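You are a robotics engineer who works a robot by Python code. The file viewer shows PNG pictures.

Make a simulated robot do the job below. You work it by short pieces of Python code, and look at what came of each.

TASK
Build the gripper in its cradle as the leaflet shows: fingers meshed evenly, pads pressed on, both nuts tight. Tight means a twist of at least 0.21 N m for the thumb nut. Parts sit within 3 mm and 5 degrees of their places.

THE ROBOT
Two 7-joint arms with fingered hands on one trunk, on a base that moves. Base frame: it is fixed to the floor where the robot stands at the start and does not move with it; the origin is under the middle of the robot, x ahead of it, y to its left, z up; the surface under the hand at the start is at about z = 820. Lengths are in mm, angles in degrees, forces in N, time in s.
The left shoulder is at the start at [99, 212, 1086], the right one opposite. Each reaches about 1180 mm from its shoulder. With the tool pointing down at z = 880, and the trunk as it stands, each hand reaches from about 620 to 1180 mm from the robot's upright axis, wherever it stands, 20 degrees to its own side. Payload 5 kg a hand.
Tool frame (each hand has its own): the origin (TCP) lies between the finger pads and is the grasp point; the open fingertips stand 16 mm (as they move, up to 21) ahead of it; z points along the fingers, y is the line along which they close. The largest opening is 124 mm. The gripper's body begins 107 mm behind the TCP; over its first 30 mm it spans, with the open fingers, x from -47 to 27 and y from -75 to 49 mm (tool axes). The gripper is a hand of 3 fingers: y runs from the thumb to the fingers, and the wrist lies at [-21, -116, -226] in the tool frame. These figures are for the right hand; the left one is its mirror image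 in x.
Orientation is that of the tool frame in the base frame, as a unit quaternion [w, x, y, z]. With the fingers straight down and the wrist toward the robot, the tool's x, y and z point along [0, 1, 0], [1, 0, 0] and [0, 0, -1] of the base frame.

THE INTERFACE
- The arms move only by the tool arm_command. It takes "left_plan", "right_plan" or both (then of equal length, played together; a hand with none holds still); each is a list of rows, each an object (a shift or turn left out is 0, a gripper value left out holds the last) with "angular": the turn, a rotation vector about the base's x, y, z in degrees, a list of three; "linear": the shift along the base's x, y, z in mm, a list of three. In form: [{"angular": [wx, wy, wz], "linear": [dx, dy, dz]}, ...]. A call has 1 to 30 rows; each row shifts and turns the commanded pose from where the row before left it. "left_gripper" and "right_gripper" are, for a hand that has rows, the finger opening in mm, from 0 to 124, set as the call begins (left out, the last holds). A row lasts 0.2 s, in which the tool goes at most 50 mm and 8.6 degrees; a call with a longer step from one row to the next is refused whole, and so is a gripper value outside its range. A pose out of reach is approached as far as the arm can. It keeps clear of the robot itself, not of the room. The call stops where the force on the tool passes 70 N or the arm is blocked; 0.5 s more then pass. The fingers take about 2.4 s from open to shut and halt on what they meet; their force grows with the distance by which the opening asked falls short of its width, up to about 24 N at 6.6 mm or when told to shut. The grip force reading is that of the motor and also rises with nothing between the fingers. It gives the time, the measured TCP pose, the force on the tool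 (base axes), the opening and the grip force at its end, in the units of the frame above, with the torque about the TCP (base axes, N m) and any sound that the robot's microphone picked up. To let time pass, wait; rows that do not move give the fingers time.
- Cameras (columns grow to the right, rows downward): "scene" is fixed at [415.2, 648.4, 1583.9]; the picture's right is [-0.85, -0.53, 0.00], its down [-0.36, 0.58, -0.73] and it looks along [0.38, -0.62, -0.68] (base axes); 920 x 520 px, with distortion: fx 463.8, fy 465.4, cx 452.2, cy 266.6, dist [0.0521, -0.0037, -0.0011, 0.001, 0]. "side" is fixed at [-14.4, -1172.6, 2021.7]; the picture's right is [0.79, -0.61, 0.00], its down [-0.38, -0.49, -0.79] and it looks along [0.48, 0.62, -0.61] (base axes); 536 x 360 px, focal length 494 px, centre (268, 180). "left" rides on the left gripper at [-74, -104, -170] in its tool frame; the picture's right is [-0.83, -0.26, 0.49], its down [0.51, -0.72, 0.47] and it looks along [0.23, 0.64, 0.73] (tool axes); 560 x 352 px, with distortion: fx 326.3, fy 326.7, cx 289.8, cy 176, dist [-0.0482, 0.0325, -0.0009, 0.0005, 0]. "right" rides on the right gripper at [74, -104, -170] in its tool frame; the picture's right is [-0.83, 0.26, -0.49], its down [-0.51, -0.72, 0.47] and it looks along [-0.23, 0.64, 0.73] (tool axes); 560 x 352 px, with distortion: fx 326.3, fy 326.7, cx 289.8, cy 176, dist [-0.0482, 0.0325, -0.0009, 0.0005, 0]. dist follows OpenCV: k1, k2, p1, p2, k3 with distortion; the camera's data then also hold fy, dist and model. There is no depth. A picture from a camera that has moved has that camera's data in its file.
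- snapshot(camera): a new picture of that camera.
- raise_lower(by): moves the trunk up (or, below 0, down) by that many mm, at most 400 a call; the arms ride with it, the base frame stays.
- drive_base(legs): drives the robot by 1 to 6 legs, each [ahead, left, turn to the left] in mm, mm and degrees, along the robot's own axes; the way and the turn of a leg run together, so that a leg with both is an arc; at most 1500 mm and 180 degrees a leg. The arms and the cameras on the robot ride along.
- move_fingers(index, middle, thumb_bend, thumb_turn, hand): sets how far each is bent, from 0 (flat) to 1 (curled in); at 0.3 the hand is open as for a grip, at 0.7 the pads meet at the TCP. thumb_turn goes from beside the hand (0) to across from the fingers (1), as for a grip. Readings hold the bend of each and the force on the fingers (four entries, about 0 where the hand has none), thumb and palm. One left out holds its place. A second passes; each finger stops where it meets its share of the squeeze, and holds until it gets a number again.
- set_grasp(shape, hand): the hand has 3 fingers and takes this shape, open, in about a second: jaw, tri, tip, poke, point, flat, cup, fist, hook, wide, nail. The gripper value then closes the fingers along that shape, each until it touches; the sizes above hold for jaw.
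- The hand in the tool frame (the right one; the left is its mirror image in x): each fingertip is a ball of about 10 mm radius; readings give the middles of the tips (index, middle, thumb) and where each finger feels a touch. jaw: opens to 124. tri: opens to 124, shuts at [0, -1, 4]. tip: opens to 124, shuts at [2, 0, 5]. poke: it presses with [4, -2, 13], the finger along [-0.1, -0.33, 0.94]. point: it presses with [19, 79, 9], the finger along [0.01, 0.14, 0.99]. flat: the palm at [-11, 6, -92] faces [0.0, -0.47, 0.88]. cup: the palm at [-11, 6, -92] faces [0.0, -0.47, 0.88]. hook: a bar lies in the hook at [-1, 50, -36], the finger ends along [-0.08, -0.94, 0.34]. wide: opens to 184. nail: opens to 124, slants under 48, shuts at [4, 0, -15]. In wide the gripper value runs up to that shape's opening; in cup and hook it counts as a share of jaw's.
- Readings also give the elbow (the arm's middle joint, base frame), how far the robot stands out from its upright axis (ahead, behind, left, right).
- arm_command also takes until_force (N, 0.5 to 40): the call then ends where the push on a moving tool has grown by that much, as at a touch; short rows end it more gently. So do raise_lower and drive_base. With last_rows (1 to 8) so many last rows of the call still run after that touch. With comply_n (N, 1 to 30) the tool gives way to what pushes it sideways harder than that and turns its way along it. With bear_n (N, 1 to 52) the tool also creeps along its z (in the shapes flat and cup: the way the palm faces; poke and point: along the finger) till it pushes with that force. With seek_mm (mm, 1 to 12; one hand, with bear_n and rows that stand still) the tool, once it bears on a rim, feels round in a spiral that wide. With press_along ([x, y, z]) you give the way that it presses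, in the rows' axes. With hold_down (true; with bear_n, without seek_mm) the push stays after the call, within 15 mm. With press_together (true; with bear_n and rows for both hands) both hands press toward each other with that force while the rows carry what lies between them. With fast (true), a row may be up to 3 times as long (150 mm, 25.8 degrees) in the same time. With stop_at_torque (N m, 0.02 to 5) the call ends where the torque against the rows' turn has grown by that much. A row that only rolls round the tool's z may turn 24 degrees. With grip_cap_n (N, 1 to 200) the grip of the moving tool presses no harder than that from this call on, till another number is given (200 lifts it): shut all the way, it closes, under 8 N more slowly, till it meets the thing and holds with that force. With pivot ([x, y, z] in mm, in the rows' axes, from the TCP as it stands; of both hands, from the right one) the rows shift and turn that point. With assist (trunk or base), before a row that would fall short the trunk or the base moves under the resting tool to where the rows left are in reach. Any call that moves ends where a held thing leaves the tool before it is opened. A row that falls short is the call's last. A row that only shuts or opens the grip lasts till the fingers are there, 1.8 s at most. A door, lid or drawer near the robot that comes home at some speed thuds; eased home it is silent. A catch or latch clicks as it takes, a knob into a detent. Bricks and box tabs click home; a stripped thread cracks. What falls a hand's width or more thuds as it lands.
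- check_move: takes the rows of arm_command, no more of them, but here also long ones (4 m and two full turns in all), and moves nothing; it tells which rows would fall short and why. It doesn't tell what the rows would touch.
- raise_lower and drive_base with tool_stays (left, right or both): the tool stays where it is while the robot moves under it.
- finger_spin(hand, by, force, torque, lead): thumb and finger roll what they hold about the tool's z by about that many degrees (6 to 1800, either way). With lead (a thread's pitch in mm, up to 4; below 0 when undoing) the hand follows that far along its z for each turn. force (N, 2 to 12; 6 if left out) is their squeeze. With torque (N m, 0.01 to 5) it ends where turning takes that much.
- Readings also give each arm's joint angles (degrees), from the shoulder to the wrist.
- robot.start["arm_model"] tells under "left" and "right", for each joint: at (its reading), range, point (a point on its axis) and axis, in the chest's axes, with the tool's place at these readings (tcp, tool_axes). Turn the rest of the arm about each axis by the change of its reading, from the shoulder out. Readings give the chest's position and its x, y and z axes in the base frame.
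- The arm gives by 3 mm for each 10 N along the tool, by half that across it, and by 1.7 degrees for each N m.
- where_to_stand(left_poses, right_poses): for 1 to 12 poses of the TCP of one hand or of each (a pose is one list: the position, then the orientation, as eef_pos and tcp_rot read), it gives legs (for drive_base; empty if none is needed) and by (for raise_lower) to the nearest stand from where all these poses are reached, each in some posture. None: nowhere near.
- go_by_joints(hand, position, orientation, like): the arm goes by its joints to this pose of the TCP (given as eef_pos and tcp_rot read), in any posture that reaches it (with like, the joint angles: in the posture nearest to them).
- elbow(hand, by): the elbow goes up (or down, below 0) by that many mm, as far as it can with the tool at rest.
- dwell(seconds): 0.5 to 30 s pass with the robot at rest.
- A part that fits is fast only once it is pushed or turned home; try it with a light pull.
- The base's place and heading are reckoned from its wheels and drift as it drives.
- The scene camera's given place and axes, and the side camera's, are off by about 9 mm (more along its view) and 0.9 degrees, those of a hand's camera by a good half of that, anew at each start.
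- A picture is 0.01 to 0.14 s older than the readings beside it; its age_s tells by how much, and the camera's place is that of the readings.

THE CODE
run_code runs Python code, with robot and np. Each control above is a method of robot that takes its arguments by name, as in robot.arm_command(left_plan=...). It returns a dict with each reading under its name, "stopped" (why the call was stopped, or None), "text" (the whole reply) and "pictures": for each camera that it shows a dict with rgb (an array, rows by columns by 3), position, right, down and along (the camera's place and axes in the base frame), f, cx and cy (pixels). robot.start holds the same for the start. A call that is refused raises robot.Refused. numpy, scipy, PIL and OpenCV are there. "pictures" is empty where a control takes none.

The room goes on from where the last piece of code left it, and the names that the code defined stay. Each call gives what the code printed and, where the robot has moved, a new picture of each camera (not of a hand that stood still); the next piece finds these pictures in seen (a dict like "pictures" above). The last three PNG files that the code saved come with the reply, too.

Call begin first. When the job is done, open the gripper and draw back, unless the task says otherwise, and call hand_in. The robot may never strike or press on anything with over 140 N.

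Request:
begin()

```text
The code runs in /workdir/runs/start0.
t: 0.0
left_eef_pos: [637.2, 273.1, 1035.8]
left_tcp_rot: [0.0, 0.708, 0.707, 0.001]
left_force: [-0.5, 0.4, -0.3]
left_ft_torque: [0.0, 0.0, 0.0]
left_width: 123.9
left_grasp_force: 0.1
left_shape: jaw
left_bend: [0.3, 0.3, 0.3, 0.97]
left_finger forces: [0.0, 0.0, 0.0, 0.0, 0.0, 0.1]
left_fingertips: [[-9.3, 70.9, 3.6], [15.8, 70.5, 5.3], [0.1, -72.0, 2.5]]
left_joint angles: [94.4, 51.4, -23.0, 128.6, 62.4, -113.6, 47.7]
left_elbow: [380.0, 575.9, 951.7]
right_eef_pos: [673.5, -438.7, 1152.5]
right_tcp_rot: [0.0, 0.707, 0.707, 0.0]
right_force: [0.1, 0.7, -0.1]
right_ft_torque: [0.01, 0.02, -0.01]
right_width: 123.5
right_grasp_force: 0.0
right_shape: jaw
right_bend: [0.3, 0.3, 0.3, 0.97]
right_finger forces: [0.0, 0.0, 0.0, 0.1, 0.0, 0.0]
right_fingertips: [[9.3, 70.8, 4.0], [-16.7, 71.4, 5.1], [-0.5, -71.9, 2.6]]
right_joint angles: [30.2, 116.9, 24.0, 108.2, -77.0, 63.6, -149.6]
right_elbow: [155.8, -630.2, 1308.0]
trunk travel left (down, up): [-275.0, 288.0]
robot x, y, heading: [2.8, -2.0, 0.1]
stands out: [770.0, 297.0, 673.0, 725.0]
chest position: [82.6, 0.7, 1097.6]
chest axes: [[0.8074, 0.0, -0.59], [0.0, 1.0, 0.0], [0.59, 0.0, 0.8074]]
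at 0 s; pictures: scene, right, left, side
```

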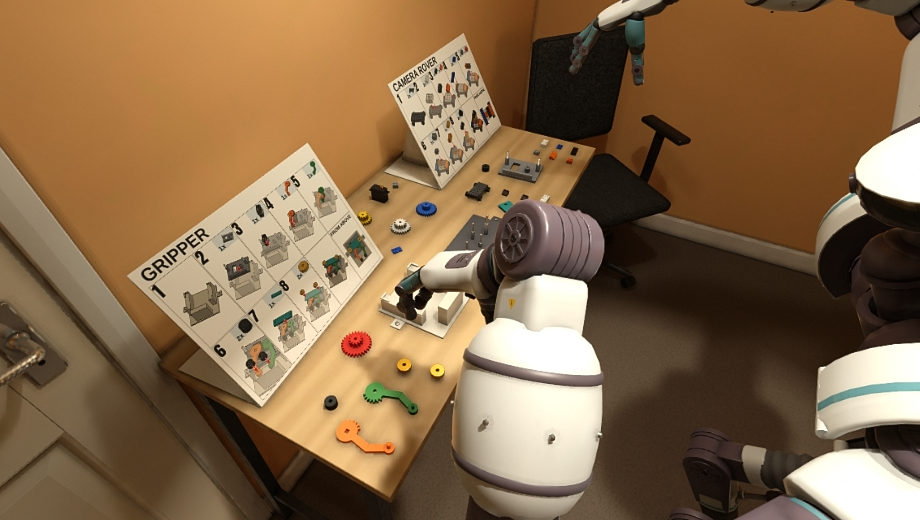

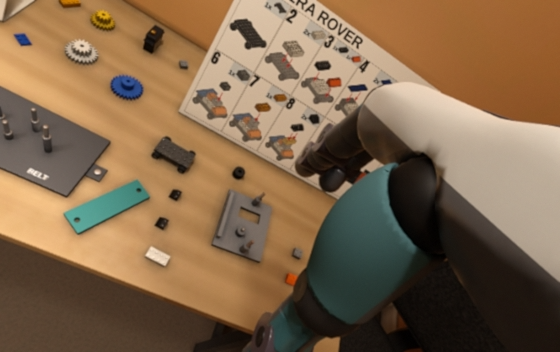

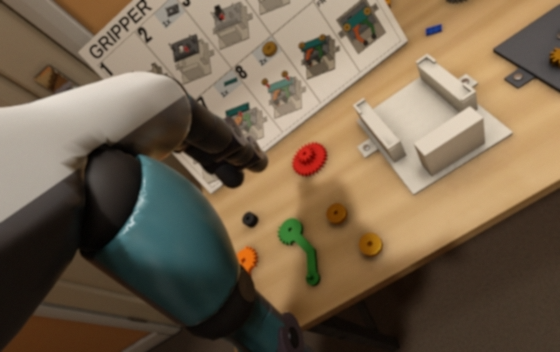

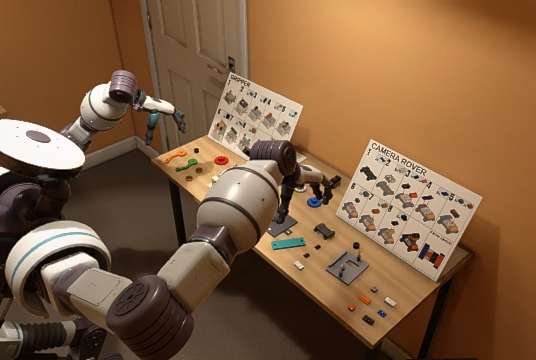

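```python
import numpy as np, cv2
from PIL import Image
print(robot.start.keys())
for k,v in robot.start['pictures'].items():
    print(k,{a:(b if a!='rgb' else b.shape) for a,b in v.items()})
print(robot.start['arm_model'])
print([m for m in dir(robot) if not m.startswith('_')])
def crop(p,box,s,name):
    im=p['rgb'] if isinstance(p,dict) else p
    x0,y0,x1,y1=box
    c=cv2.resize(np.ascontiguousarray(im[y0:y1,x0:x1]),None,fx=s,fy=s,interpolation=cv2.INTER_CUBIC)
    Image.fromarray(c).save(name)
P=robot.start['pictures']
crop(P['scene'],(110,130,400,420),4,'a.png')
crop(P['scene'],(300,120,620,480),3,'b.png')
```

```text
dict_keys(['stopped', 'text', 't', 'left_eef_pos', 'left_tcp_rot', 'left_force', 'left_ft_torque', 'left_width', 'left_grasp_force', 'left_shape', 'left_bend', 'left_finger forces', 'left_fingertips', 'left_joint angles', 'left_elbow', 'right_eef_pos', 'right_tcp_rot', 'right_force', 'right_ft_torque', 'right_width', 'right_grasp_force', 'right_shape', 'right_bend', 'right_finger forces', 'right_fingertips', 'right_joint angles', 'right_elbow', 'trunk travel left (down, up)', 'robot x, y, heading', 'stands out', 'chest position', 'chest axes', 'pictures', 'arm_model'])
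scene {'position': array([ 415.2,  648.4, 1583.9]), 'right': array([-0.8494, -0.5278,  0.    ]), 'down': array([-0.3611,  0.5812, -0.7293]), 'along': array([ 0.3849, -0.6194, -0.6842]), 'f': 463.8, 'cx': 452.2, 'cy': 266.6, 'fy': 465.4, 'dist': array([ 0.0521, -0.0037, -0.0011,  0.001 ,  0.    ]), 'model': 'radial', 'age_s': 0.094, 'rgb': (520, 920, 3)}
right {'position': array([ 569.4, -365.5, 1323.1]), 'right': array([ 0.2613, -0.8306,  0.4916]), 'down': array([-0.7222, -0.5062, -0.4714]), 'along': array([ 0.6404, -0.2318, -0.7323]), 'f': 326.3, 'cx': 289.8, 'cy': 176.0, 'fy': 326.7, 'dist': array([-0.0482,  0.0325, -0.0009,  0.0005,  0.    ]), 'model': 'radial', 'age_s': 0.026, 'rgb': (352, 560, 3)}
left {'position': array([ 534.9,  199.7, 1205.7]), 'right': array([-0.2599, -0.8307, -0.4925]), 'down': array([-0.7225,  0.5056, -0.4715]), 'along': array([ 0.6406,  0.2333, -0.7316]), 'f': 326.3, 'cx': 289.8, 'cy': 176.0, 'fy': 326.7, 'dist': array([-0.0482,  0.0325, -0.0009,  0.0005,  0.    ]), 'model': 'radial', 'age_s': 0.024, 'rgb': (352, 560, 3)}
side {'position': array([  -14.4, -1172.6,  2021.7]), 'right': array([ 0.7905, -0.6125,  0.    ]), 'down': array([-0.3766, -0.4861, -0.7886]), 'along': array([ 0.483 ,  0.6233, -0.6149]), 'f': 494.5, 'cx': 268.0, 'cy': 180.0, 'age_s': 0.063, 'rgb': (360, 536, 3)}
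{'left': {'at': [94.35, 51.41, -23.01, 128.58, 62.39, -113.59, 47.72], 'range': [[-66.0, 170.0], [-23.0, 147.0], [-147.0, 147.0], [2.0, 144.0], [-164.0, 164.0], [-115.0, 115.0], [-172.0, 172.0]], 'point': [[20.0, 127.9, 0.0], [20.0, 211.7, 0.0], [109.3, 323.9, 6.8], [326.0, 576.9, 56.4], [319.8, 497.6, 178.6], [258.4, 294.0, 390.7], [311.1, 294.0, 374.7]], 'axis': [[0.0, -1.0, 0.0], [-0.0759, 0.0, 0.9971], [-0.6219, -0.7816, -0.0474], [0.7471, -0.5741, -0.3351], [0.2043, 0.678, -0.7061], [-0.2143, -0.6728, -0.7081], [-0.9571, 0.0, 0.2898]], 'slides': [False, False, False, False, False, False, False], 'tcp': [485.0, 272.6, 276.9], 'tool_axes': [[0.0, 1.0, 0.0], [0.8074, 0.0001, 0.59], [0.59, 0.0, -0.8074]]}, 'right': {'at': [30.16, 116.9, 23.96, 108.22, -76.95, 63.64, -149.61], 'range': [[-66.0, 170.0], [-23.0, 147.0], [-147.0, 147.0], [2.0, 144.0], [-164.0, 164.0], [-115.0, 115.0], [-172.0, 172.0]], 'point': [[20.0, -128.0, 0.0], [20.0, -211.7, 0.0], [-12.6, -339.7, 56.1], [-66.9, -631.8, 214.9], [23.9, -596.1, 323.3], [218.7, -459.9, 506.8], [271.3, -459.9, 490.8]], 'axis': [[0.0, -1.0, 0.0], [-0.8647, 0.0, -0.5024], [-0.2273, -0.8918, 0.3912], [-0.7605, 0.4135, 0.5007], [0.6489, 0.4533, 0.6111], [-0.1466, 0.8626, -0.4842], [0.9571, 0.0001, -0.2897]], 'slides': [False, False, False, False, False, False, False], 'tcp': [445.2, -438.6, 393.0], 'tool_axes': [[0.0, 1.0, 0.0], [0.8074, 0.0, 0.59], [0.59, 0.0001, -0.8074]]}}
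['Refused', 'start']
at 0 s; pictures: a.png, b.png
```

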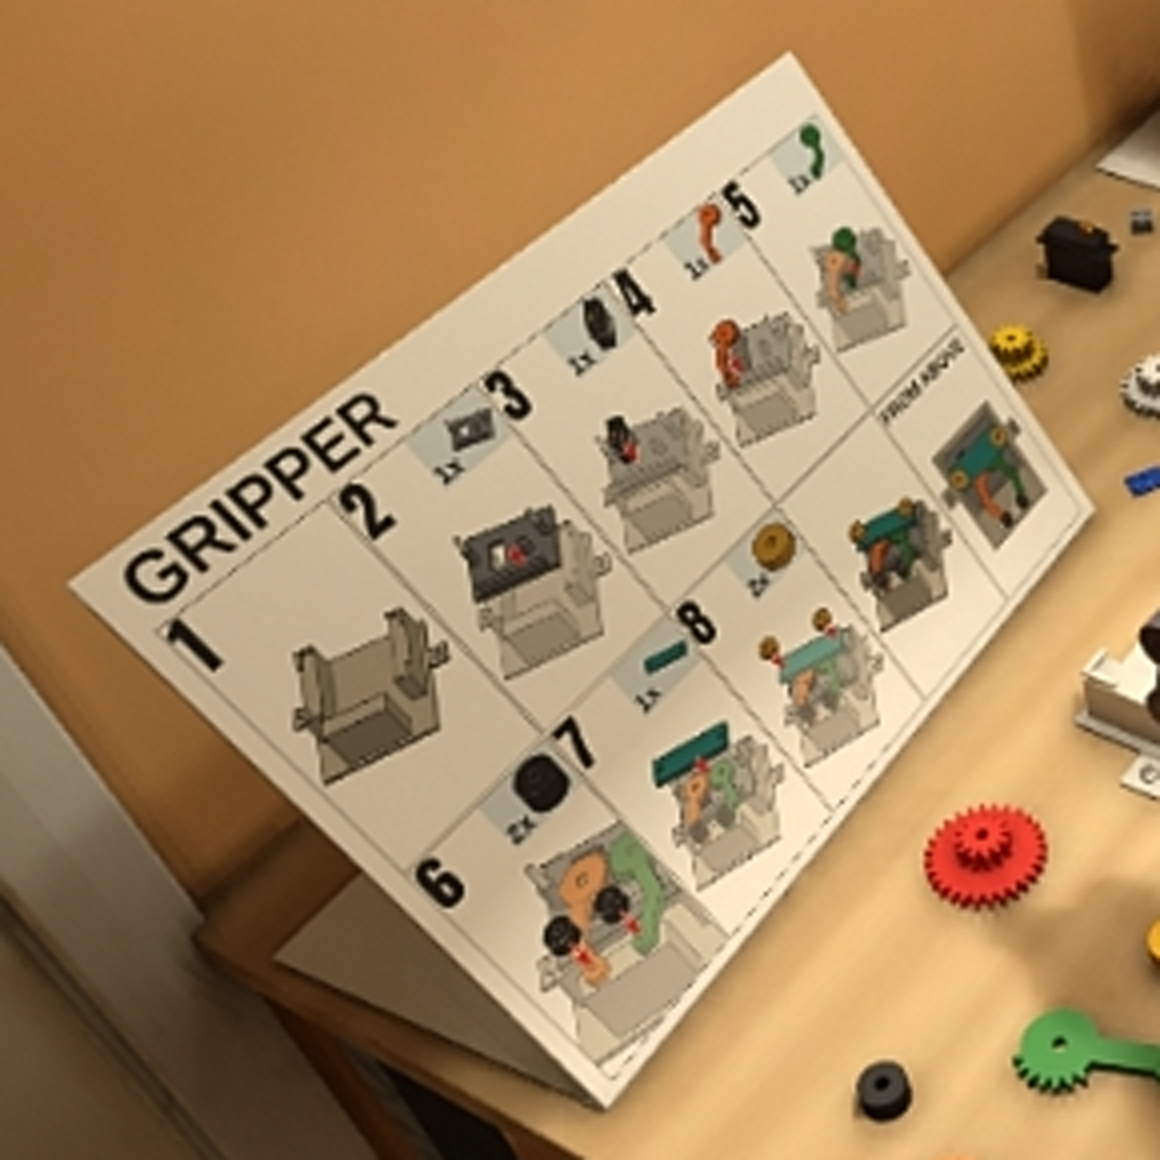

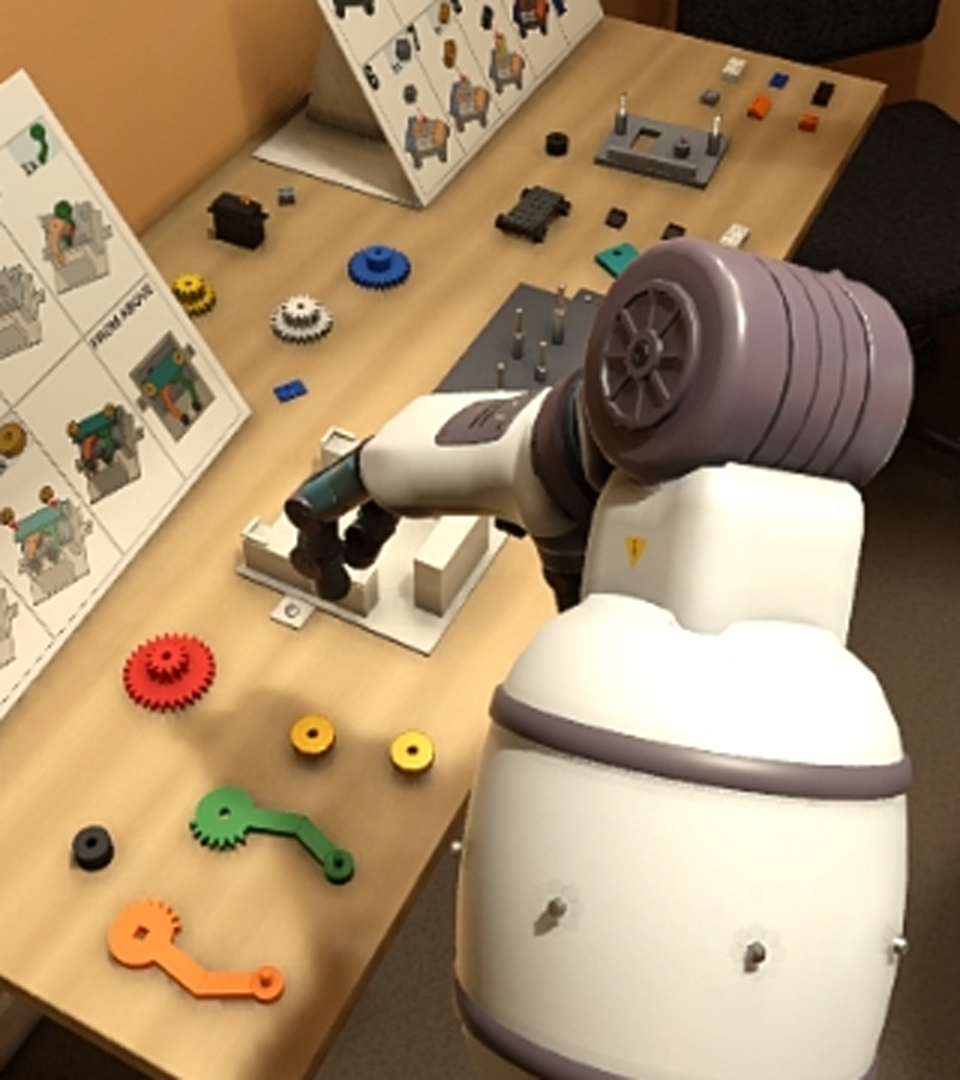

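```python
from scipy.spatial.transform import Rotation as Rot
np.set_printoptions(precision=1,suppress=True,linewidth=150)
def Kd(p):
    K=np.array([[p['f'],0,p['cx']],[0,p.get('fy',p['f']),p['cy']],[0,0,1.]])
    d=np.array(p.get('dist',np.zeros(5)),float)
    return K,d
def axes(p):
    M=np.array([p['right'],p['down'],p['along']],float).T
    U,S,Vt=np.linalg.svd(M); return U@Vt
def ray(p,u,v):
    K,d=Kd(p)
    xy=cv2.undistortPoints(np.array([[[u,v]]],float),K,d)[0,0]
    r=axes(p)@np.array([xy[0],xy[1],1.]); return r/np.linalg.norm(r)
def bp(p,u,v,z=820):
    r=ray(p,u,v); o=np.array(p['position'],float)
    return o+r*(z-o[2])/r[2]
def proj(p,X):
    K,d=Kd(p); X=np.atleast_2d(np.array(X,float))
    c=(X-np.array(p['position']))@axes(p)
    uv,_=cv2.projectPoints(c.reshape(-1,1,3),np.zeros(3),np.zeros(3),K,d)
    return uv.reshape(-1,2)
def tri(obs):
    A=np.zeros((3,3));b=np.zeros(3)
    for p,u,v in obs:
        r=ray(p,u,v);M=np.eye(3)-np.outer(r,r);A+=M;b+=M@np.array(p['position'])
    X=np.linalg.solve(A,b)
    return X,[float(np.round(np.linalg.norm(np.cross(X-np.array(p['position']),ray(p,u,v))),1)) for p,u,v in obs]
S=P['scene']
for n,uv in dict(lf_bl=(262,406),lf_br=(383,258),orange_g=(347,432),orange_t=(389,448),green_g=(374,392),green_t=(412,409),pad1=(331,403),nut1=(404,366),nut2=(437,371),red=(356,344),servo=(379,198),pad2=(486,168),frame=(520,170),cover=(506,207),crad_fl=(443,337),crad_bl=(380,310),tab_c1=(391,500),tab_c2=(595,148),tab_c3=(160,364),cr_bl=(441,188),cr_br=(502,125)).items():
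    print(n,bp(S,*uv))
print('left cam')
for n,uv in dict(nut1=(337,214),nut2=(371,244),red=(310,160),green_g=(291,232),lf_br=(408,43),lf_bl=(211,193)).items():
    print(n,bp(P['left'],*uv))
print('right cam')
for n,uv in dict(servo=(152,43),pad2=(238,174),frame=(242,226),cover=(107,207)).items():
    print(n,bp(P['right'],*uv))
print(tri([(S,307,144),(P['side'],303,105)]),tri([(S,128,276),(P['side'],230,72)]))
```

```text
lf_bl [943.3 450.7 820. ]
lf_br [1005.3   20.4  820. ]
orange_g [779.3 408.7 820. ]
orange_t [699.9 393.1 820. ]
green_g [789.1 323.1 820. ]
green_t [708.7 314.1 820. ]
pad1 [841.5 381.7 820. ]
nut1 [775.5 247.4 820. ]
nut2 [714.3 223.  820. ]
red [890.2 255.8 820. ]
servo [1172.1 -174.7  820. ]
pad2 [ 990.7 -475.9  820. ]
frame [ 896.2 -520.4  820. ]
cover [ 845.3 -327.1  820. ]
crad_fl [749.  147.3 820. ]
crad_bl [906.1 157.7 820. ]
tab_c1 [646.6 456.8 820. ]
tab_c2 [ 746.6 -767.3  820. ]
tab_c3 [1180.5  489.4  820. ]
cr_bl [1049.8 -310.6  820. ]
cr_br [1079.8 -753.9  820. ]
left cam
nut1 [768.1 277.  820. ]
nut2 [706.6 252.9 820. ]
red [879.3 281.7 820. ]
green_g [779.1 349.9 820. ]
lf_br [987.6  50.  820. ]
lf_bl [938.1 478.9 820. ]
right cam
servo [1124.8 -142.2  820. ]
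pad2 [ 945.3 -425.7  820. ]
frame [ 851.2 -473.1  820. ]
cover [ 770.4 -274.6  820. ]
(array([1120.7,   63.8, 1097.5]), [14.6, 14.6]) (array([1065.8,  478.1, 1092.4]), [14.0, 14.0])
at 0 s; pictures: none, as the robot has not moved
```

```python
L=P['left'];R=P['right'];D=P['side']
print(tri([(S,404,366),(L,337,214)]))
print(tri([(S,437,371),(L,371,244)]))
print(tri([(S,383,258),(L,408,43)]))
print(tri([(S,262,406),(L,211,193)]))
print(tri([(S,486,168),(R,238,174)]))
print(tri([(S,379,193),(R,152,40)]))
print(tri([(S,486,168),(R,238,174),(D,356,245)]))
print(tri([(S,356,344),(L,310,160),(D,221,160)]))
st=robot.start
def q2R(q): return Rot.from_quat([q[1],q[2],q[3],q[0]]).as_matrix()
def R2q(Rm):
    x,y,z,w=Rot.from_matrix(Rm).as_quat(); return [float(w),float(x),float(y),float(z)]
np.set_printoptions(precision=3)
CAM={}
for h in ['left','right']:
    Rt=q2R(st[h+'_tcp_rot']);p=P[h]
    CAM[h]=(Rt.T@(p['position']-np.array(st[h+'_eef_pos'])),Rt.T@axes(p))
    print(CAM[h])
np.set_printoptions(precision=1)
```

```text
(array([752. , 269.2, 857.2]), [5.5, 5.5])
(array([693.4, 247.1, 861. ]), [4.6, 4.6])
(array([976.2,  50.6, 842.5]), [11.0, 11.0])
(array([917.8, 460.2, 847.1]), [5.8, 5.8])
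(array([ 949.6, -424. ,  844.5]), [18.1, 18.1])
(array([1129.9, -145.1,  849.1]), [19.9, 19.9])
(array([ 946.3, -425.6,  838.7]), [24.2, 12.1, 12.1])
(array([866.2, 271.7, 833.1]), [14.4, 7.1, 14.9])
(array([ -73.304, -101.956, -170.148]), array([[-0.832,  0.504,  0.233],
       [-0.259, -0.724,  0.639],
       [ 0.491,  0.471,  0.733]]))
(array([  73.2, -104.1, -170.6]), array([[-0.831, -0.506, -0.232],
       [ 0.261, -0.722,  0.64 ],
       [-0.492,  0.471,  0.732]]))
at 0 s; pictures: none, as the robot has not moved
```

```python
import pickle,os
state={'r':robot.start}
def upd(r):
    state['r']={**state['r'],**r}; return r
def pose(h):
    r=state['r']; return np.array(r[h+'_eef_pos'],float),q2R(r[h+'_tcp_rot'])
def rep(r,h):
    print('t',r.get('t'),'stop',r.get('stopped'),'pos',np.array(r[h+'_eef_pos']),'F',np.array(r[h+'_force']),'T',r[h+'_ft_torque'],'w',r[h+'_width'],'gf',r[h+'_grasp_force'], r.get('sound',''))
def rows_to(p0,R0,p1,R1,step=40,astep=7,nmin=1):
    d=np.array(p1,float)-p0; rv=Rot.from_matrix(R1@R0.T).as_rotvec(degrees=True)
    n=int(max(nmin,np.ceil(np.linalg.norm(d)/step),np.ceil(np.linalg.norm(rv)/astep)))
    return [{'linear':(d/n).tolist(),'angular':(rv/n).tolist()} for _ in range(n)]
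def cmd(h,rows,grip=None,quiet=False,**kw):
    a={h+'_plan':rows}
    if grip is not None: a[h+'_gripper']=grip
    r=upd(robot.arm_command(**a,**kw))
    if not quiet: rep(r,h)
    return r
def move(h,p,Rm=None,step=40,astep=7,grip=None,quiet=False,**kw):
    p0,R0=pose(h)
    if Rm is None: Rm=R0
    rows=rows_to(p0,R0,p,Rm,step,astep)
    for i in range(0,len(rows),30):
        r=cmd(h,rows[i:i+30],grip,quiet,**kw)
        if r['stopped']: break
    return r
def chk(h,p,Rm=None):
    p0,R0=pose(h)
    if Rm is None: Rm=R0
    rows=rows_to(p0,R0,p,Rm,100,20)
    r=robot.check_move(**{h+'_plan':rows}); print(r['text']); return r
RD=np.array([[0,1,0],[1,0,0],[0,0,-1.]]).T
def Rz(a): return Rot.from_euler('z',a,degrees=True).as_matrix()
def Ry(a): return Rot.from_euler('y',a,degrees=True).as_matrix()
def Rx(a): return Rot.from_euler('x',a,degrees=True).as_matrix()
CAM['left']=(np.array([-74,-104,-170.]),CAM['left'][1]);CAM['right']=(np.array([74,-104,-170.]),CAM['right'][1])
def tcp_for_cam(h,cpos,Rm): return np.array(cpos)-Rm@CAM[h][0]
shots={}
def snap(c,name=None):
    r=robot.snapshot(camera=c); upd(r)
    p=dict(r['pictures'][c]); 
    if c in('left','right'):
        p['tcp']=pose(c); p['hand']=c
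    p['cam']=c
    if name: shots[name]=p
    return p
def big(p,name='a.png',s=2.5,box=None):
    if box is None: box=(0,0,p['rgb'].shape[1],p['rgb'].shape[0])
    crop(p,box,s,name)
Rm=Ry(-15)@RD
print(Rm@CAM['left'][1])
t=tcp_for_cam('left',[760,230,1130],Rm);print(t)
chk('left',t,Rm)
r=upd(robot.set_grasp(shape='fist',hand='left'));print(r['text'])
```

```text
[[-0.1 -0.6  0.8]
 [-0.8  0.5  0.2]
 [-0.5 -0.6 -0.5]]
[904.5 304.  992.7]
every row is in reach
left fingertips at the last pose, as now bent (base frame): [[975.0, 295.0, 1007.0], [975.0, 320.0, 1006.0], [836.0, 303.0, 972.0]]
t: 1.6
left_eef_pos: [637.0, 273.1, 1035.9]
left_tcp_rot: [0.0, 0.708, 0.707, 0.001]
left_force: [-0.9, -0.8, -0.7]
left_ft_torque: [0.0, 0.03, 0.0]
left_width: 0.0
left_grasp_force: 0.0
left_shape: fist
left_bend: [0.95, 0.99, 0.0, 0.36]
left_finger forces: [0.0, 0.0, 0.0, 0.1, 0.0, 0.0]
left_fingertips: [[-10.4, -4.3, -61.3], [14.3, -8.9, -66.7], [-41.1, 35.1, -25.2]]
left_joint angles: [94.4, 51.4, -23.0, 128.6, 62.4, -113.6, 47.7]
left_elbow: [380.0, 575.9, 951.7]
right_eef_pos: [673.4, -438.7, 1152.6]
right_tcp_rot: [0.0, 0.707, 0.707, 0.0]
right_force: [-0.2, 0.0, 0.7]
right_ft_torque: [0.02, 0.01, -0.02]
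right_width: 123.5
right_grasp_force: 0.1
right_shape: jaw
right_bend: [0.3, 0.3, 0.3, 0.97]
right_finger forces: [0.1, 0.0, 0.0, 0.1, 0.0, 0.0]
right_fingertips: [[9.3, 70.8, 4.0], [-16.7, 71.4, 5.1], [-0.5, -71.9, 2.6]]
right_joint angles: [30.2, 116.9, 24.0, 108.2, -77.0, 63.6, -149.6]
right_elbow: [155.8, -630.2, 1308.0]
trunk travel left (down, up): [-275.0, 288.0]
robot x, y, heading: [2.8, -2.0, 0.1]
stands out: [770.0, 297.0, 673.0, 725.0]
chest position: [82.5, 0.7, 1097.6]
chest axes: [[0.8074, 0.0, -0.59], [0.0, 1.0, 0.0], [0.59, 0.0, 0.8074]]
at 2 s; pictures: scene, left, side
```

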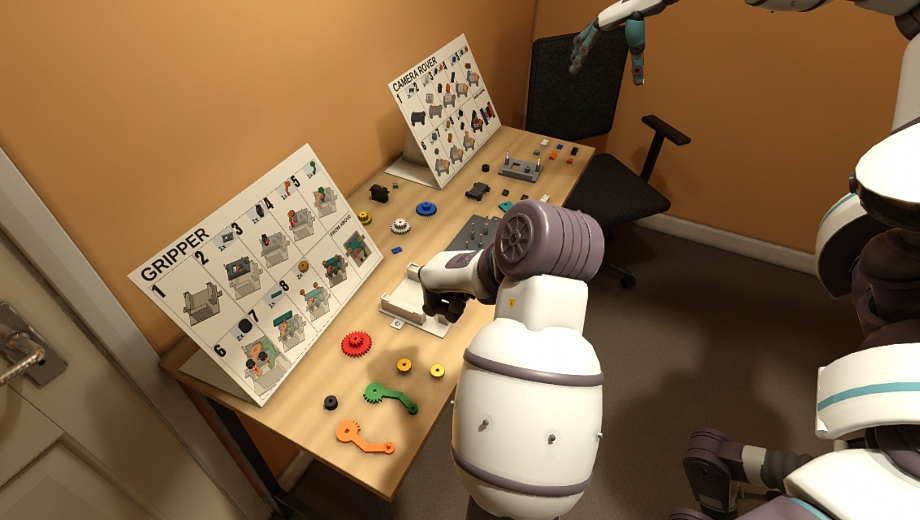

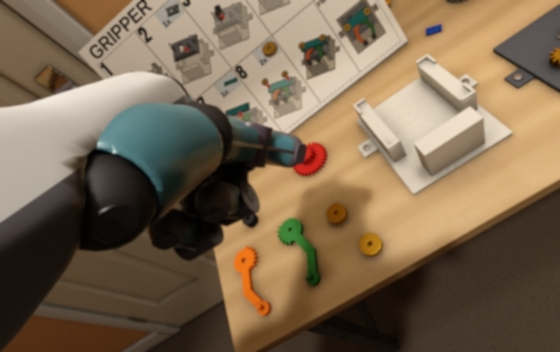

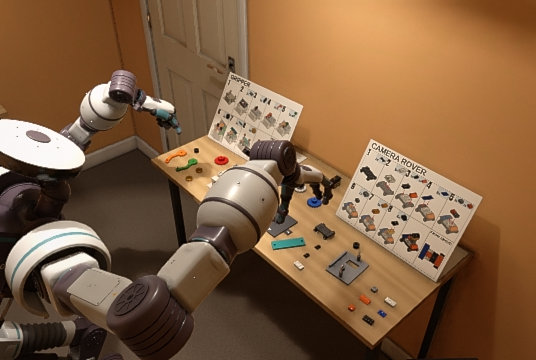

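```python
shots['L0']=dict(seen['left'])
Rm=Ry(-15)@RD
t=tcp_for_cam('left',[750,320,1130],Rm);print(t)
move('left',t,Rm)
print(state['r']['left_joint angles'],state['r']['left_elbow'])
p=snap('left','L1');big(p)
```

```text
[894.5 394.  992.7]
t 3.7 stop None pos [893.8 393.7 992. ] F [-0.2 -0.8 -0.5] T [0.02, 0.01, 0.02] w 0.0 gf 0.1 
[94.1, 50.4, -30.1, 96.6, 47.6, -77.8, 24.8] [385.3, 570.2, 945.1]
at 4 s; pictures: scene, left, side, a.png
```

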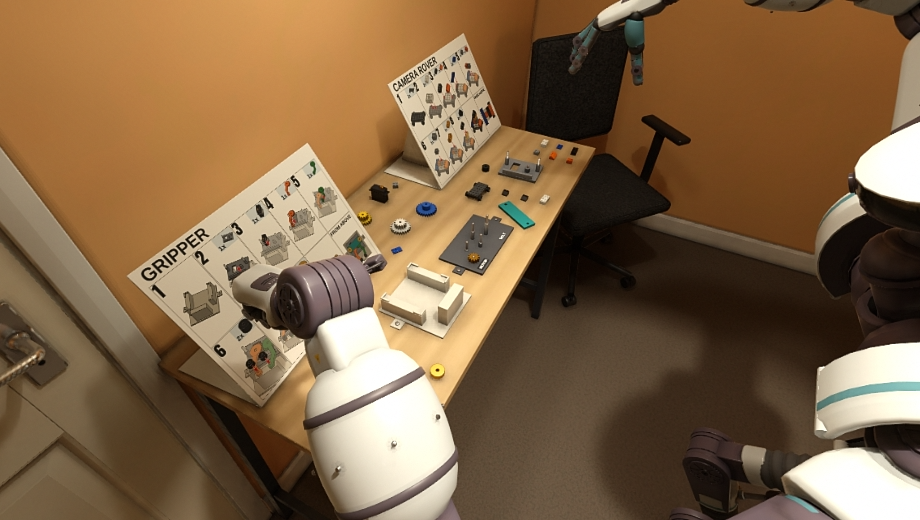

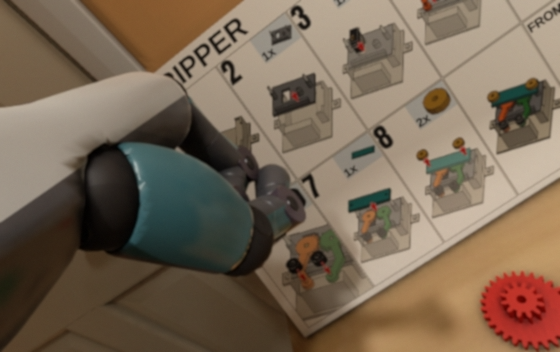

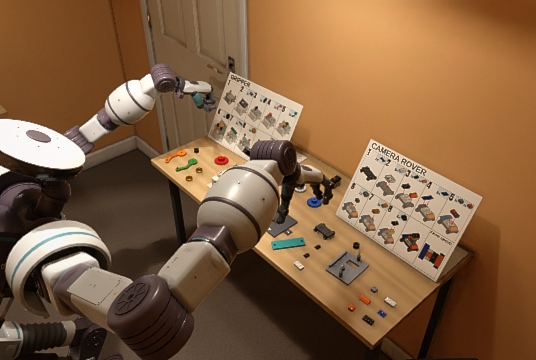

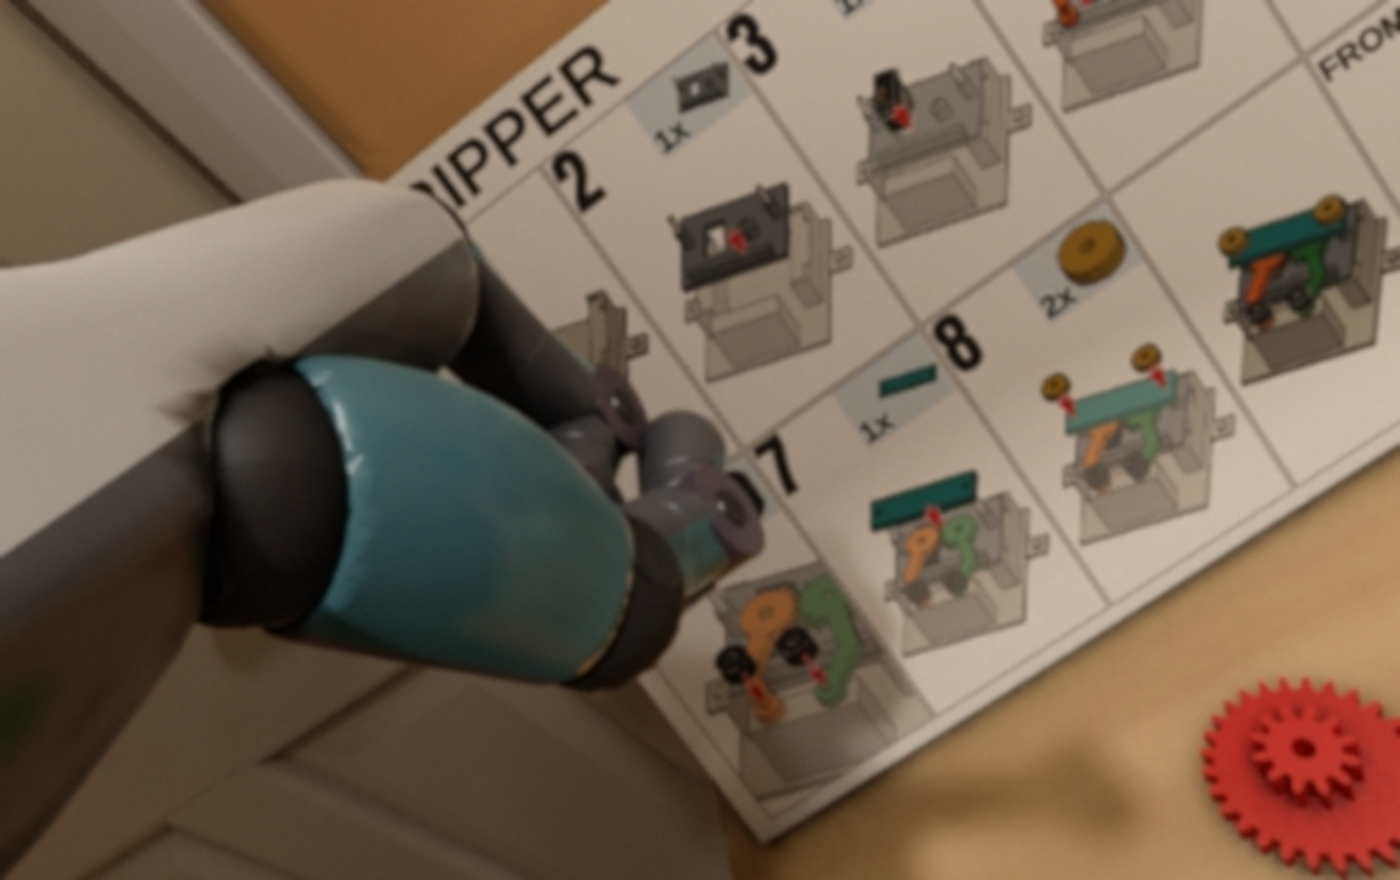

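```python
shots['S1']=dict(seen['scene'])
move('left',[915,290,1070])
p=snap('left','L2');big(p,'a.png')
move('left',[925,180,1000])
p=snap('left','L3');big(p,'b.png')
```

```text
t 5.1 stop None pos [ 916.6  289.6 1069.6] F [ 0.6 -0.7  0.2] T [0.03, 0.05, -0.03] w 0.0 gf 0.0 
t 6.4 stop None pos [ 925.2  179.5 1001.2] F [-0.2  0.1  0. ] T [0.02, 0.02, -0.04] w 0.0 gf 0.1
at 6 s; pictures: scene, left, side, a.png, b.png
```

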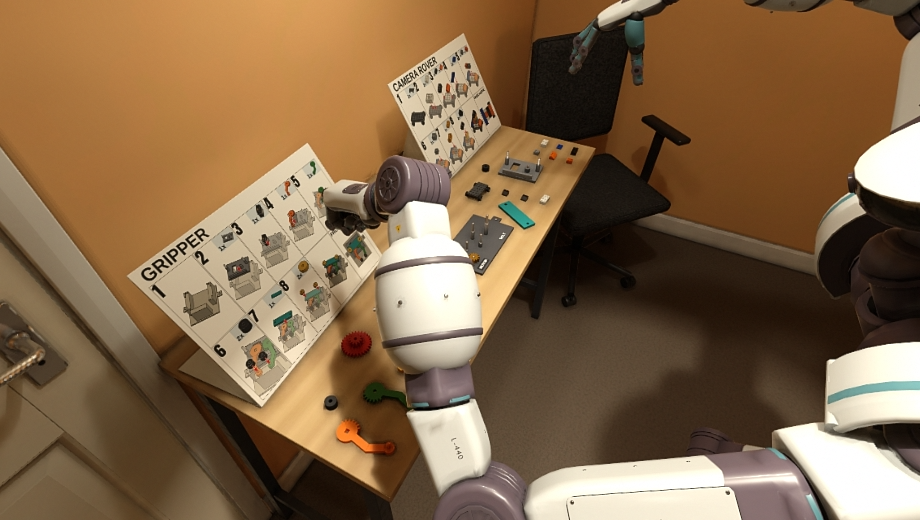

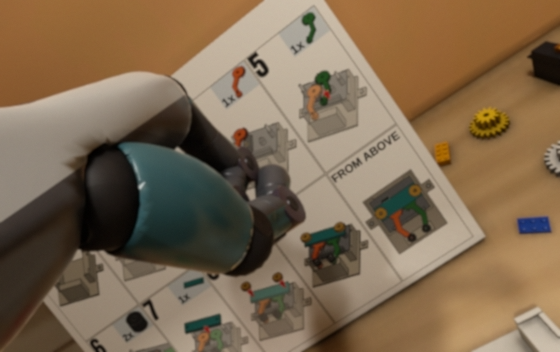

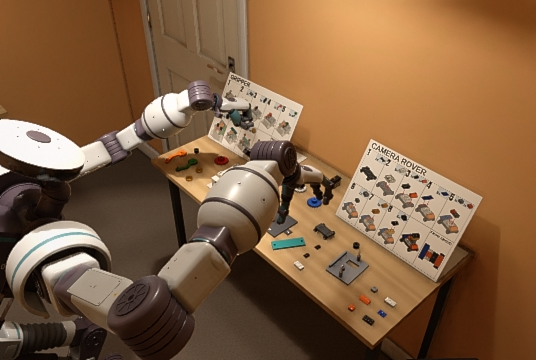

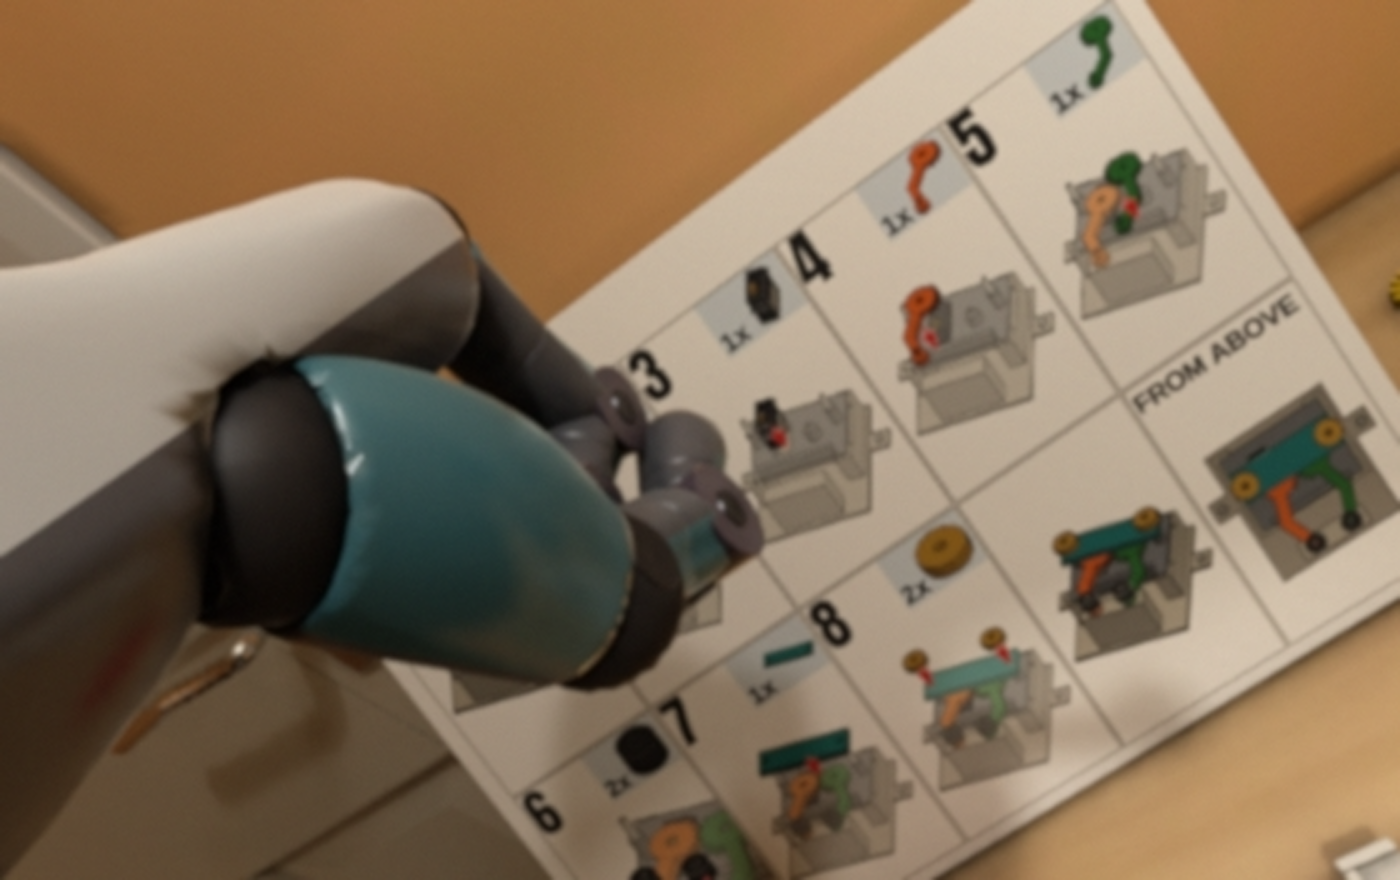

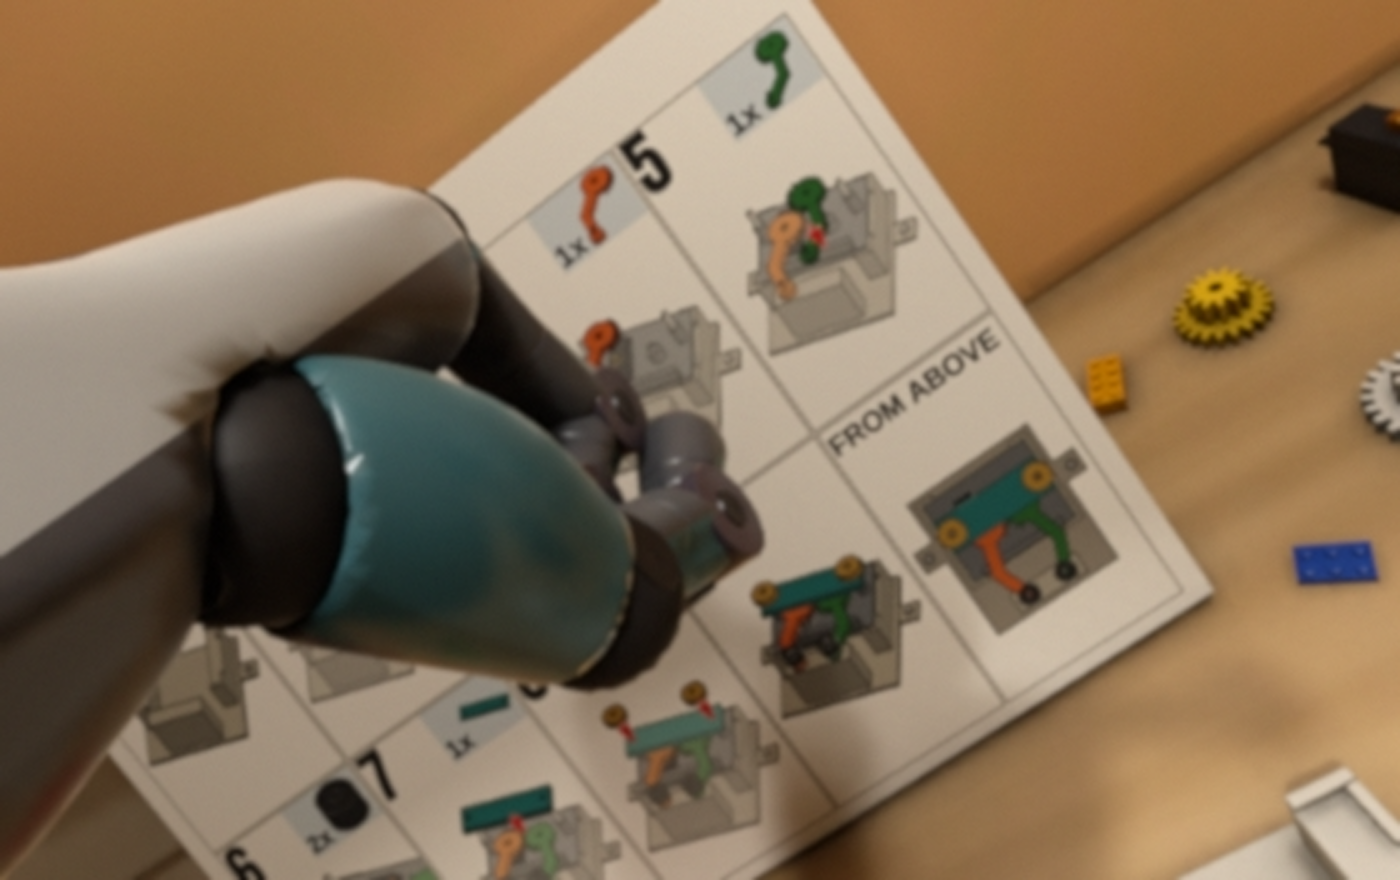

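```python
L1,L2,L3=shots['L1'],shots['L2'],shots['L3']
pts=[tri([(L2,1113/2.5,0/2.5),(L3,785/2.5,13/2.5)]),
tri([(L2,1290/2.5,277/2.5),(L3,990/2.5,311/2.5)]),
tri([(L2,1119/2.5,394/2.5),(L3,816/2.5,434/2.5),(L1,1303/2.5,59/2.5)]),
tri([(L2,1289/2.5,645/2.5),(L3,1005/2.5,703/2.5)]),
tri([(L2,1123/2.5,747/2.5),(L3,835/2.5,808/2.5),(L1,1294/2.5,486/2.5)]),
tri([(L2,644/2.5,702/2.5),(L3,346/2.5,763/2.5),(L1,747/2.5,449/2.5)]),
tri([(L2,779/2.5,241/2.5),(shots['L3'],779/2.5,241/2.5)]),
]
for x in pts: print(x)
X=np.array([x[0] for x in pts[:6]]);c0=X.mean(0);n=np.linalg.svd(X-c0)[2][2]
if n[0]>0:n=-n
print(c0,n*100,(X-c0)@n)
LF=(c0,n)
p,Rm=pose('left')
for q in [[0,52,-13],[0,0,0],[-41,45,-20]]: print((p+Rm@q-c0)@n)
print((L3['position']-c0)@n)
```

```text
(array([1097.7,   79.5, 1068.1]), [0.7, 0.7])
(array([1038. ,   71.5,  954.1]), [0.0, 0.0])
(array([1029.6,  149.5,  952.6]), [0.3, 0.4, 0.1])
(array([962.5, 141.9, 844.1]), [0.1, 0.1])
(array([953.5, 221.6, 843.1]), [0.8, 0.2, 0.6])
(array([997.5, 386.8, 956.2]), [2.5, 1.1, 1.8])
(array([ 52234.8,   3081.6, -22209.9]), [26.8, 26.8])
[1013.1  175.1  936.4] [-86.3 -10.9  49.3] [ 2.3 -1.4 -3.4  1.9  0.4  0.1]
79.51676652356171
107.39346263693558
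93.68780099996428
307.07557485241387
at 6 s; pictures: none, as the robot has not moved
```

```python
import time
ex=np.cross([0,0,1.],n);ex/=np.linalg.norm(ex);  
if ex[1]>0: ex=-ex
ey=np.cross(n,ex)
if ey[2]<0: ey=-ey
print(ex*100,ey*100)
def rect(p,o,ex,ey,xr,yr,s):
    xs=np.arange(xr[0],xr[1],1/s);ys=np.arange(yr[1],yr[0],-1/s)
    Xg=o[None,None]+xs[None,:,None]*ex+ys[:,None,None]*ey
    uv=proj(p,Xg.reshape(-1,3)).reshape(len(ys),len(xs),2).astype(np.float32)
    return cv2.remap(np.ascontiguousarray(p['rgb']),uv[...,0],uv[...,1],cv2.INTER_CUBIC)
def save(im,name): Image.fromarray(np.clip(im,0,255).astype(np.uint8)).save(name)
save(rect(L2,c0,ex,ey,(-330,130),(-130,200),3),'a.png')
hull=np.array([[x,y,z] for x in(-50,37) for y in (-65,56) for z in (-159,-10)])
for pitch in (0,10,20):
  for yaw in (0,20,40):
    Rm=Rz(yaw)@Ry(pitch)@RD
    dmin=((hull-CAM['left'][0])@Rm.T@n).min()
    Rc=Rm@CAM['left'][1]
    d=Rc.T@(-n)
    print(pitch,yaw,'camdist',35-dmin,'normal px',289.8+326*d[0]/d[2],176+326*d[1]/d[2])
```

```text
[ 12.5 -99.2   0. ] [48.9  6.2 87. ]
0 0 camdist 264.0834000335947 normal px 264.46597939555073 58.6398898367886
0 20 camdist 244.9833267900121 normal px 358.8851129624896 -5.977294037348287
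0 40 camdist 219.56505342659008 normal px 491.19400338794935 -66.61149411519435
10 0 camdist 250.4889626241124 normal px 226.43172674633533 1.8445161853734646
10 20 camdist 231.83346900415125 normal px 325.6657805393461 -73.0960657117088
10 40 camdist 209.95241019024758 normal px 464.9081048419358 -142.3825350460104
20 0 camdist 230.71532515889464 normal px 179.26119422523323 -66.07644642420632
20 20 camdist 212.56243586107124 normal px 287.2097145891315 -157.38550360345255
20 40 camdist 194.68025424813834 normal px 440.58689470151774 -239.95586436786323
at 6 s; pictures: a.png
```

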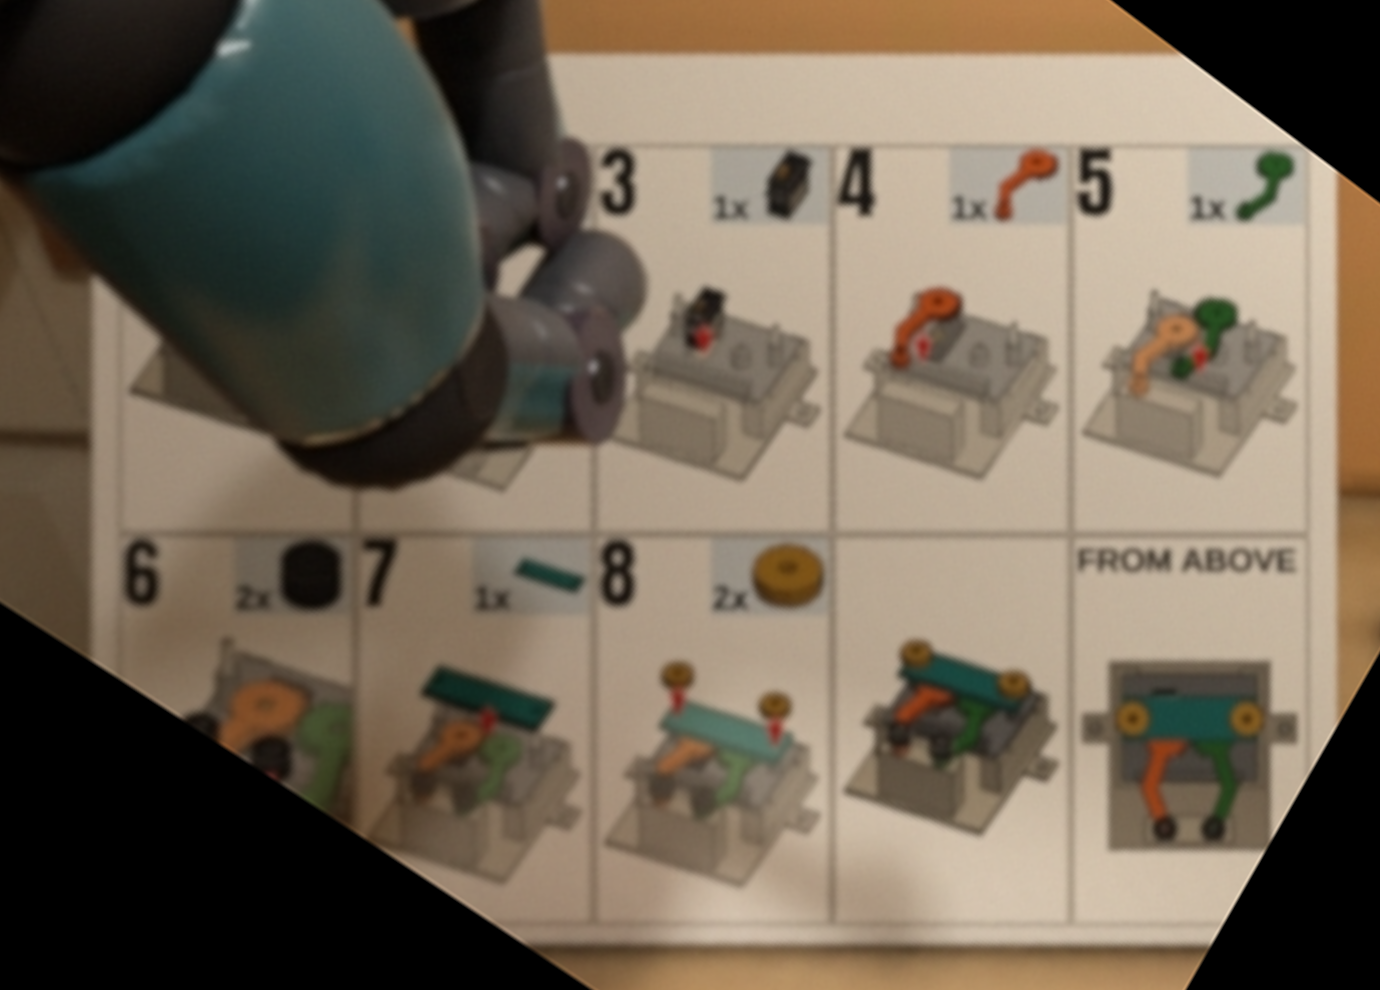

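```python
def view_leaf(u,v,px=(430,80),yaw=35,pitch=0,clear=35):
    T=c0+u*ex+v*ey
    Rm=Rz(yaw)@Ry(pitch)@RD
    dist=clear-((hull-CAM['left'][0])@Rm.T@n).min()
    Rc=Rm@CAM['left'][1]
    d=Rc@np.array([(px[0]-289.8)/326,(px[1]-176)/326,1.])
    cpos=T-d*dist/(-(d@n))
    return tcp_for_cam('left',cpos,Rm),Rm
for uv in [(67,-50),(25,75),(-130,75),(-210,-50)]:
    t,Rm=view_leaf(*uv);print(t);chk('left',t,Rm)
```

```text
[878.9 183.4 892.6]
every row is in reach
left fingertips at the last pose, as now bent (base frame): [[878.0, 174.0, 961.0], [863.0, 191.0, 961.0], [910.0, 173.0, 915.0]]
[ 934.7  232.8 1001.4]
every row is in reach
left fingertips at the last pose, as now bent (base frame): [[934.0, 224.0, 1070.0], [919.0, 240.0, 1070.0], [966.0, 223.0, 1024.0]]
[ 915.3  386.6 1001.4]
every row is in reach
left fingertips at the last pose, as now bent (base frame): [[914.0, 377.0, 1070.0], [899.0, 394.0, 1070.0], [947.0, 377.0, 1024.0]]
[844.1 458.2 892.6]
every row is in reach
left fingertips at the last pose, as now bent (base frame): [[843.0, 449.0, 961.0], [828.0, 466.0, 961.0], [876.0, 448.0, 916.0]]
at 6 s; pictures: scene, side
```

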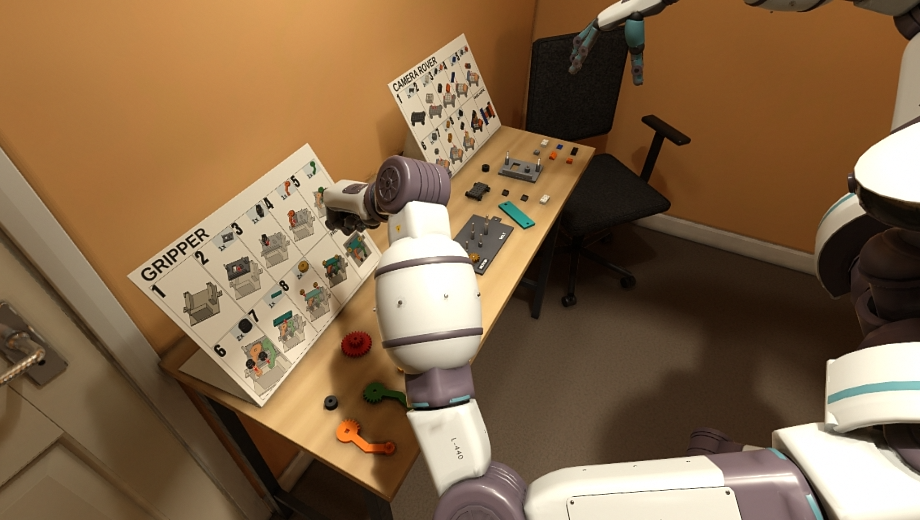

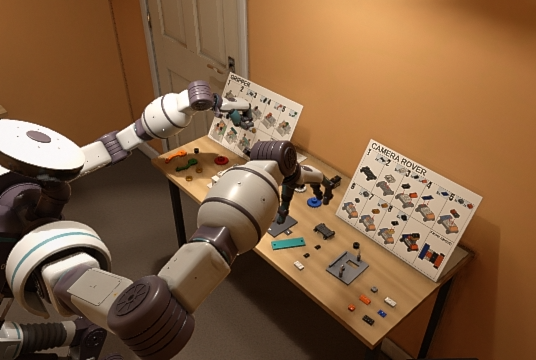

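```python
outs=[]
for i,(uv,px) in enumerate([((25,75),(430,80)),((-130,75),(430,80)),((55,-50),(440,130))]):
    t,Rm=view_leaf(*uv,px=px); 
    if t[2]<925: t=t+ey*(925-t[2])/ey[2]
    print(t)
    move('left',t,Rm,step=30)
    p=snap('left','LC%d'%i)
    save(rect(p,c0,ex,ey,(uv[0]-120,uv[0]+90),(uv[1]-65,uv[1]+65),6),'abc'[i]+'.png')
```

```text
[ 934.7  232.8 1001.4]
t 8.1 stop None pos [933.4 232.8 999.9] F [ 0.4 -0.6  0.3] T [0.01, 0.03, 0.01] w 0.0 gf 0.1 
[ 915.3  386.6 1001.4]
t 9.9 stop None pos [ 916.7  387.9 1001.7] F [ 0.4 -0.6 -0.2] T [0.03, 0.01, 0.0] w 0.0 gf 0.1 
[895.5 198.3 925. ]
t 11.9 stop None pos [895.5 198.3 925.4] F [ 0.3 -0.6  0.3] T [0.0, -0.02, -0.02] w 0.0 gf 0.0
at 12 s; pictures: scene, left, side, a.png, b.png, c.png
```

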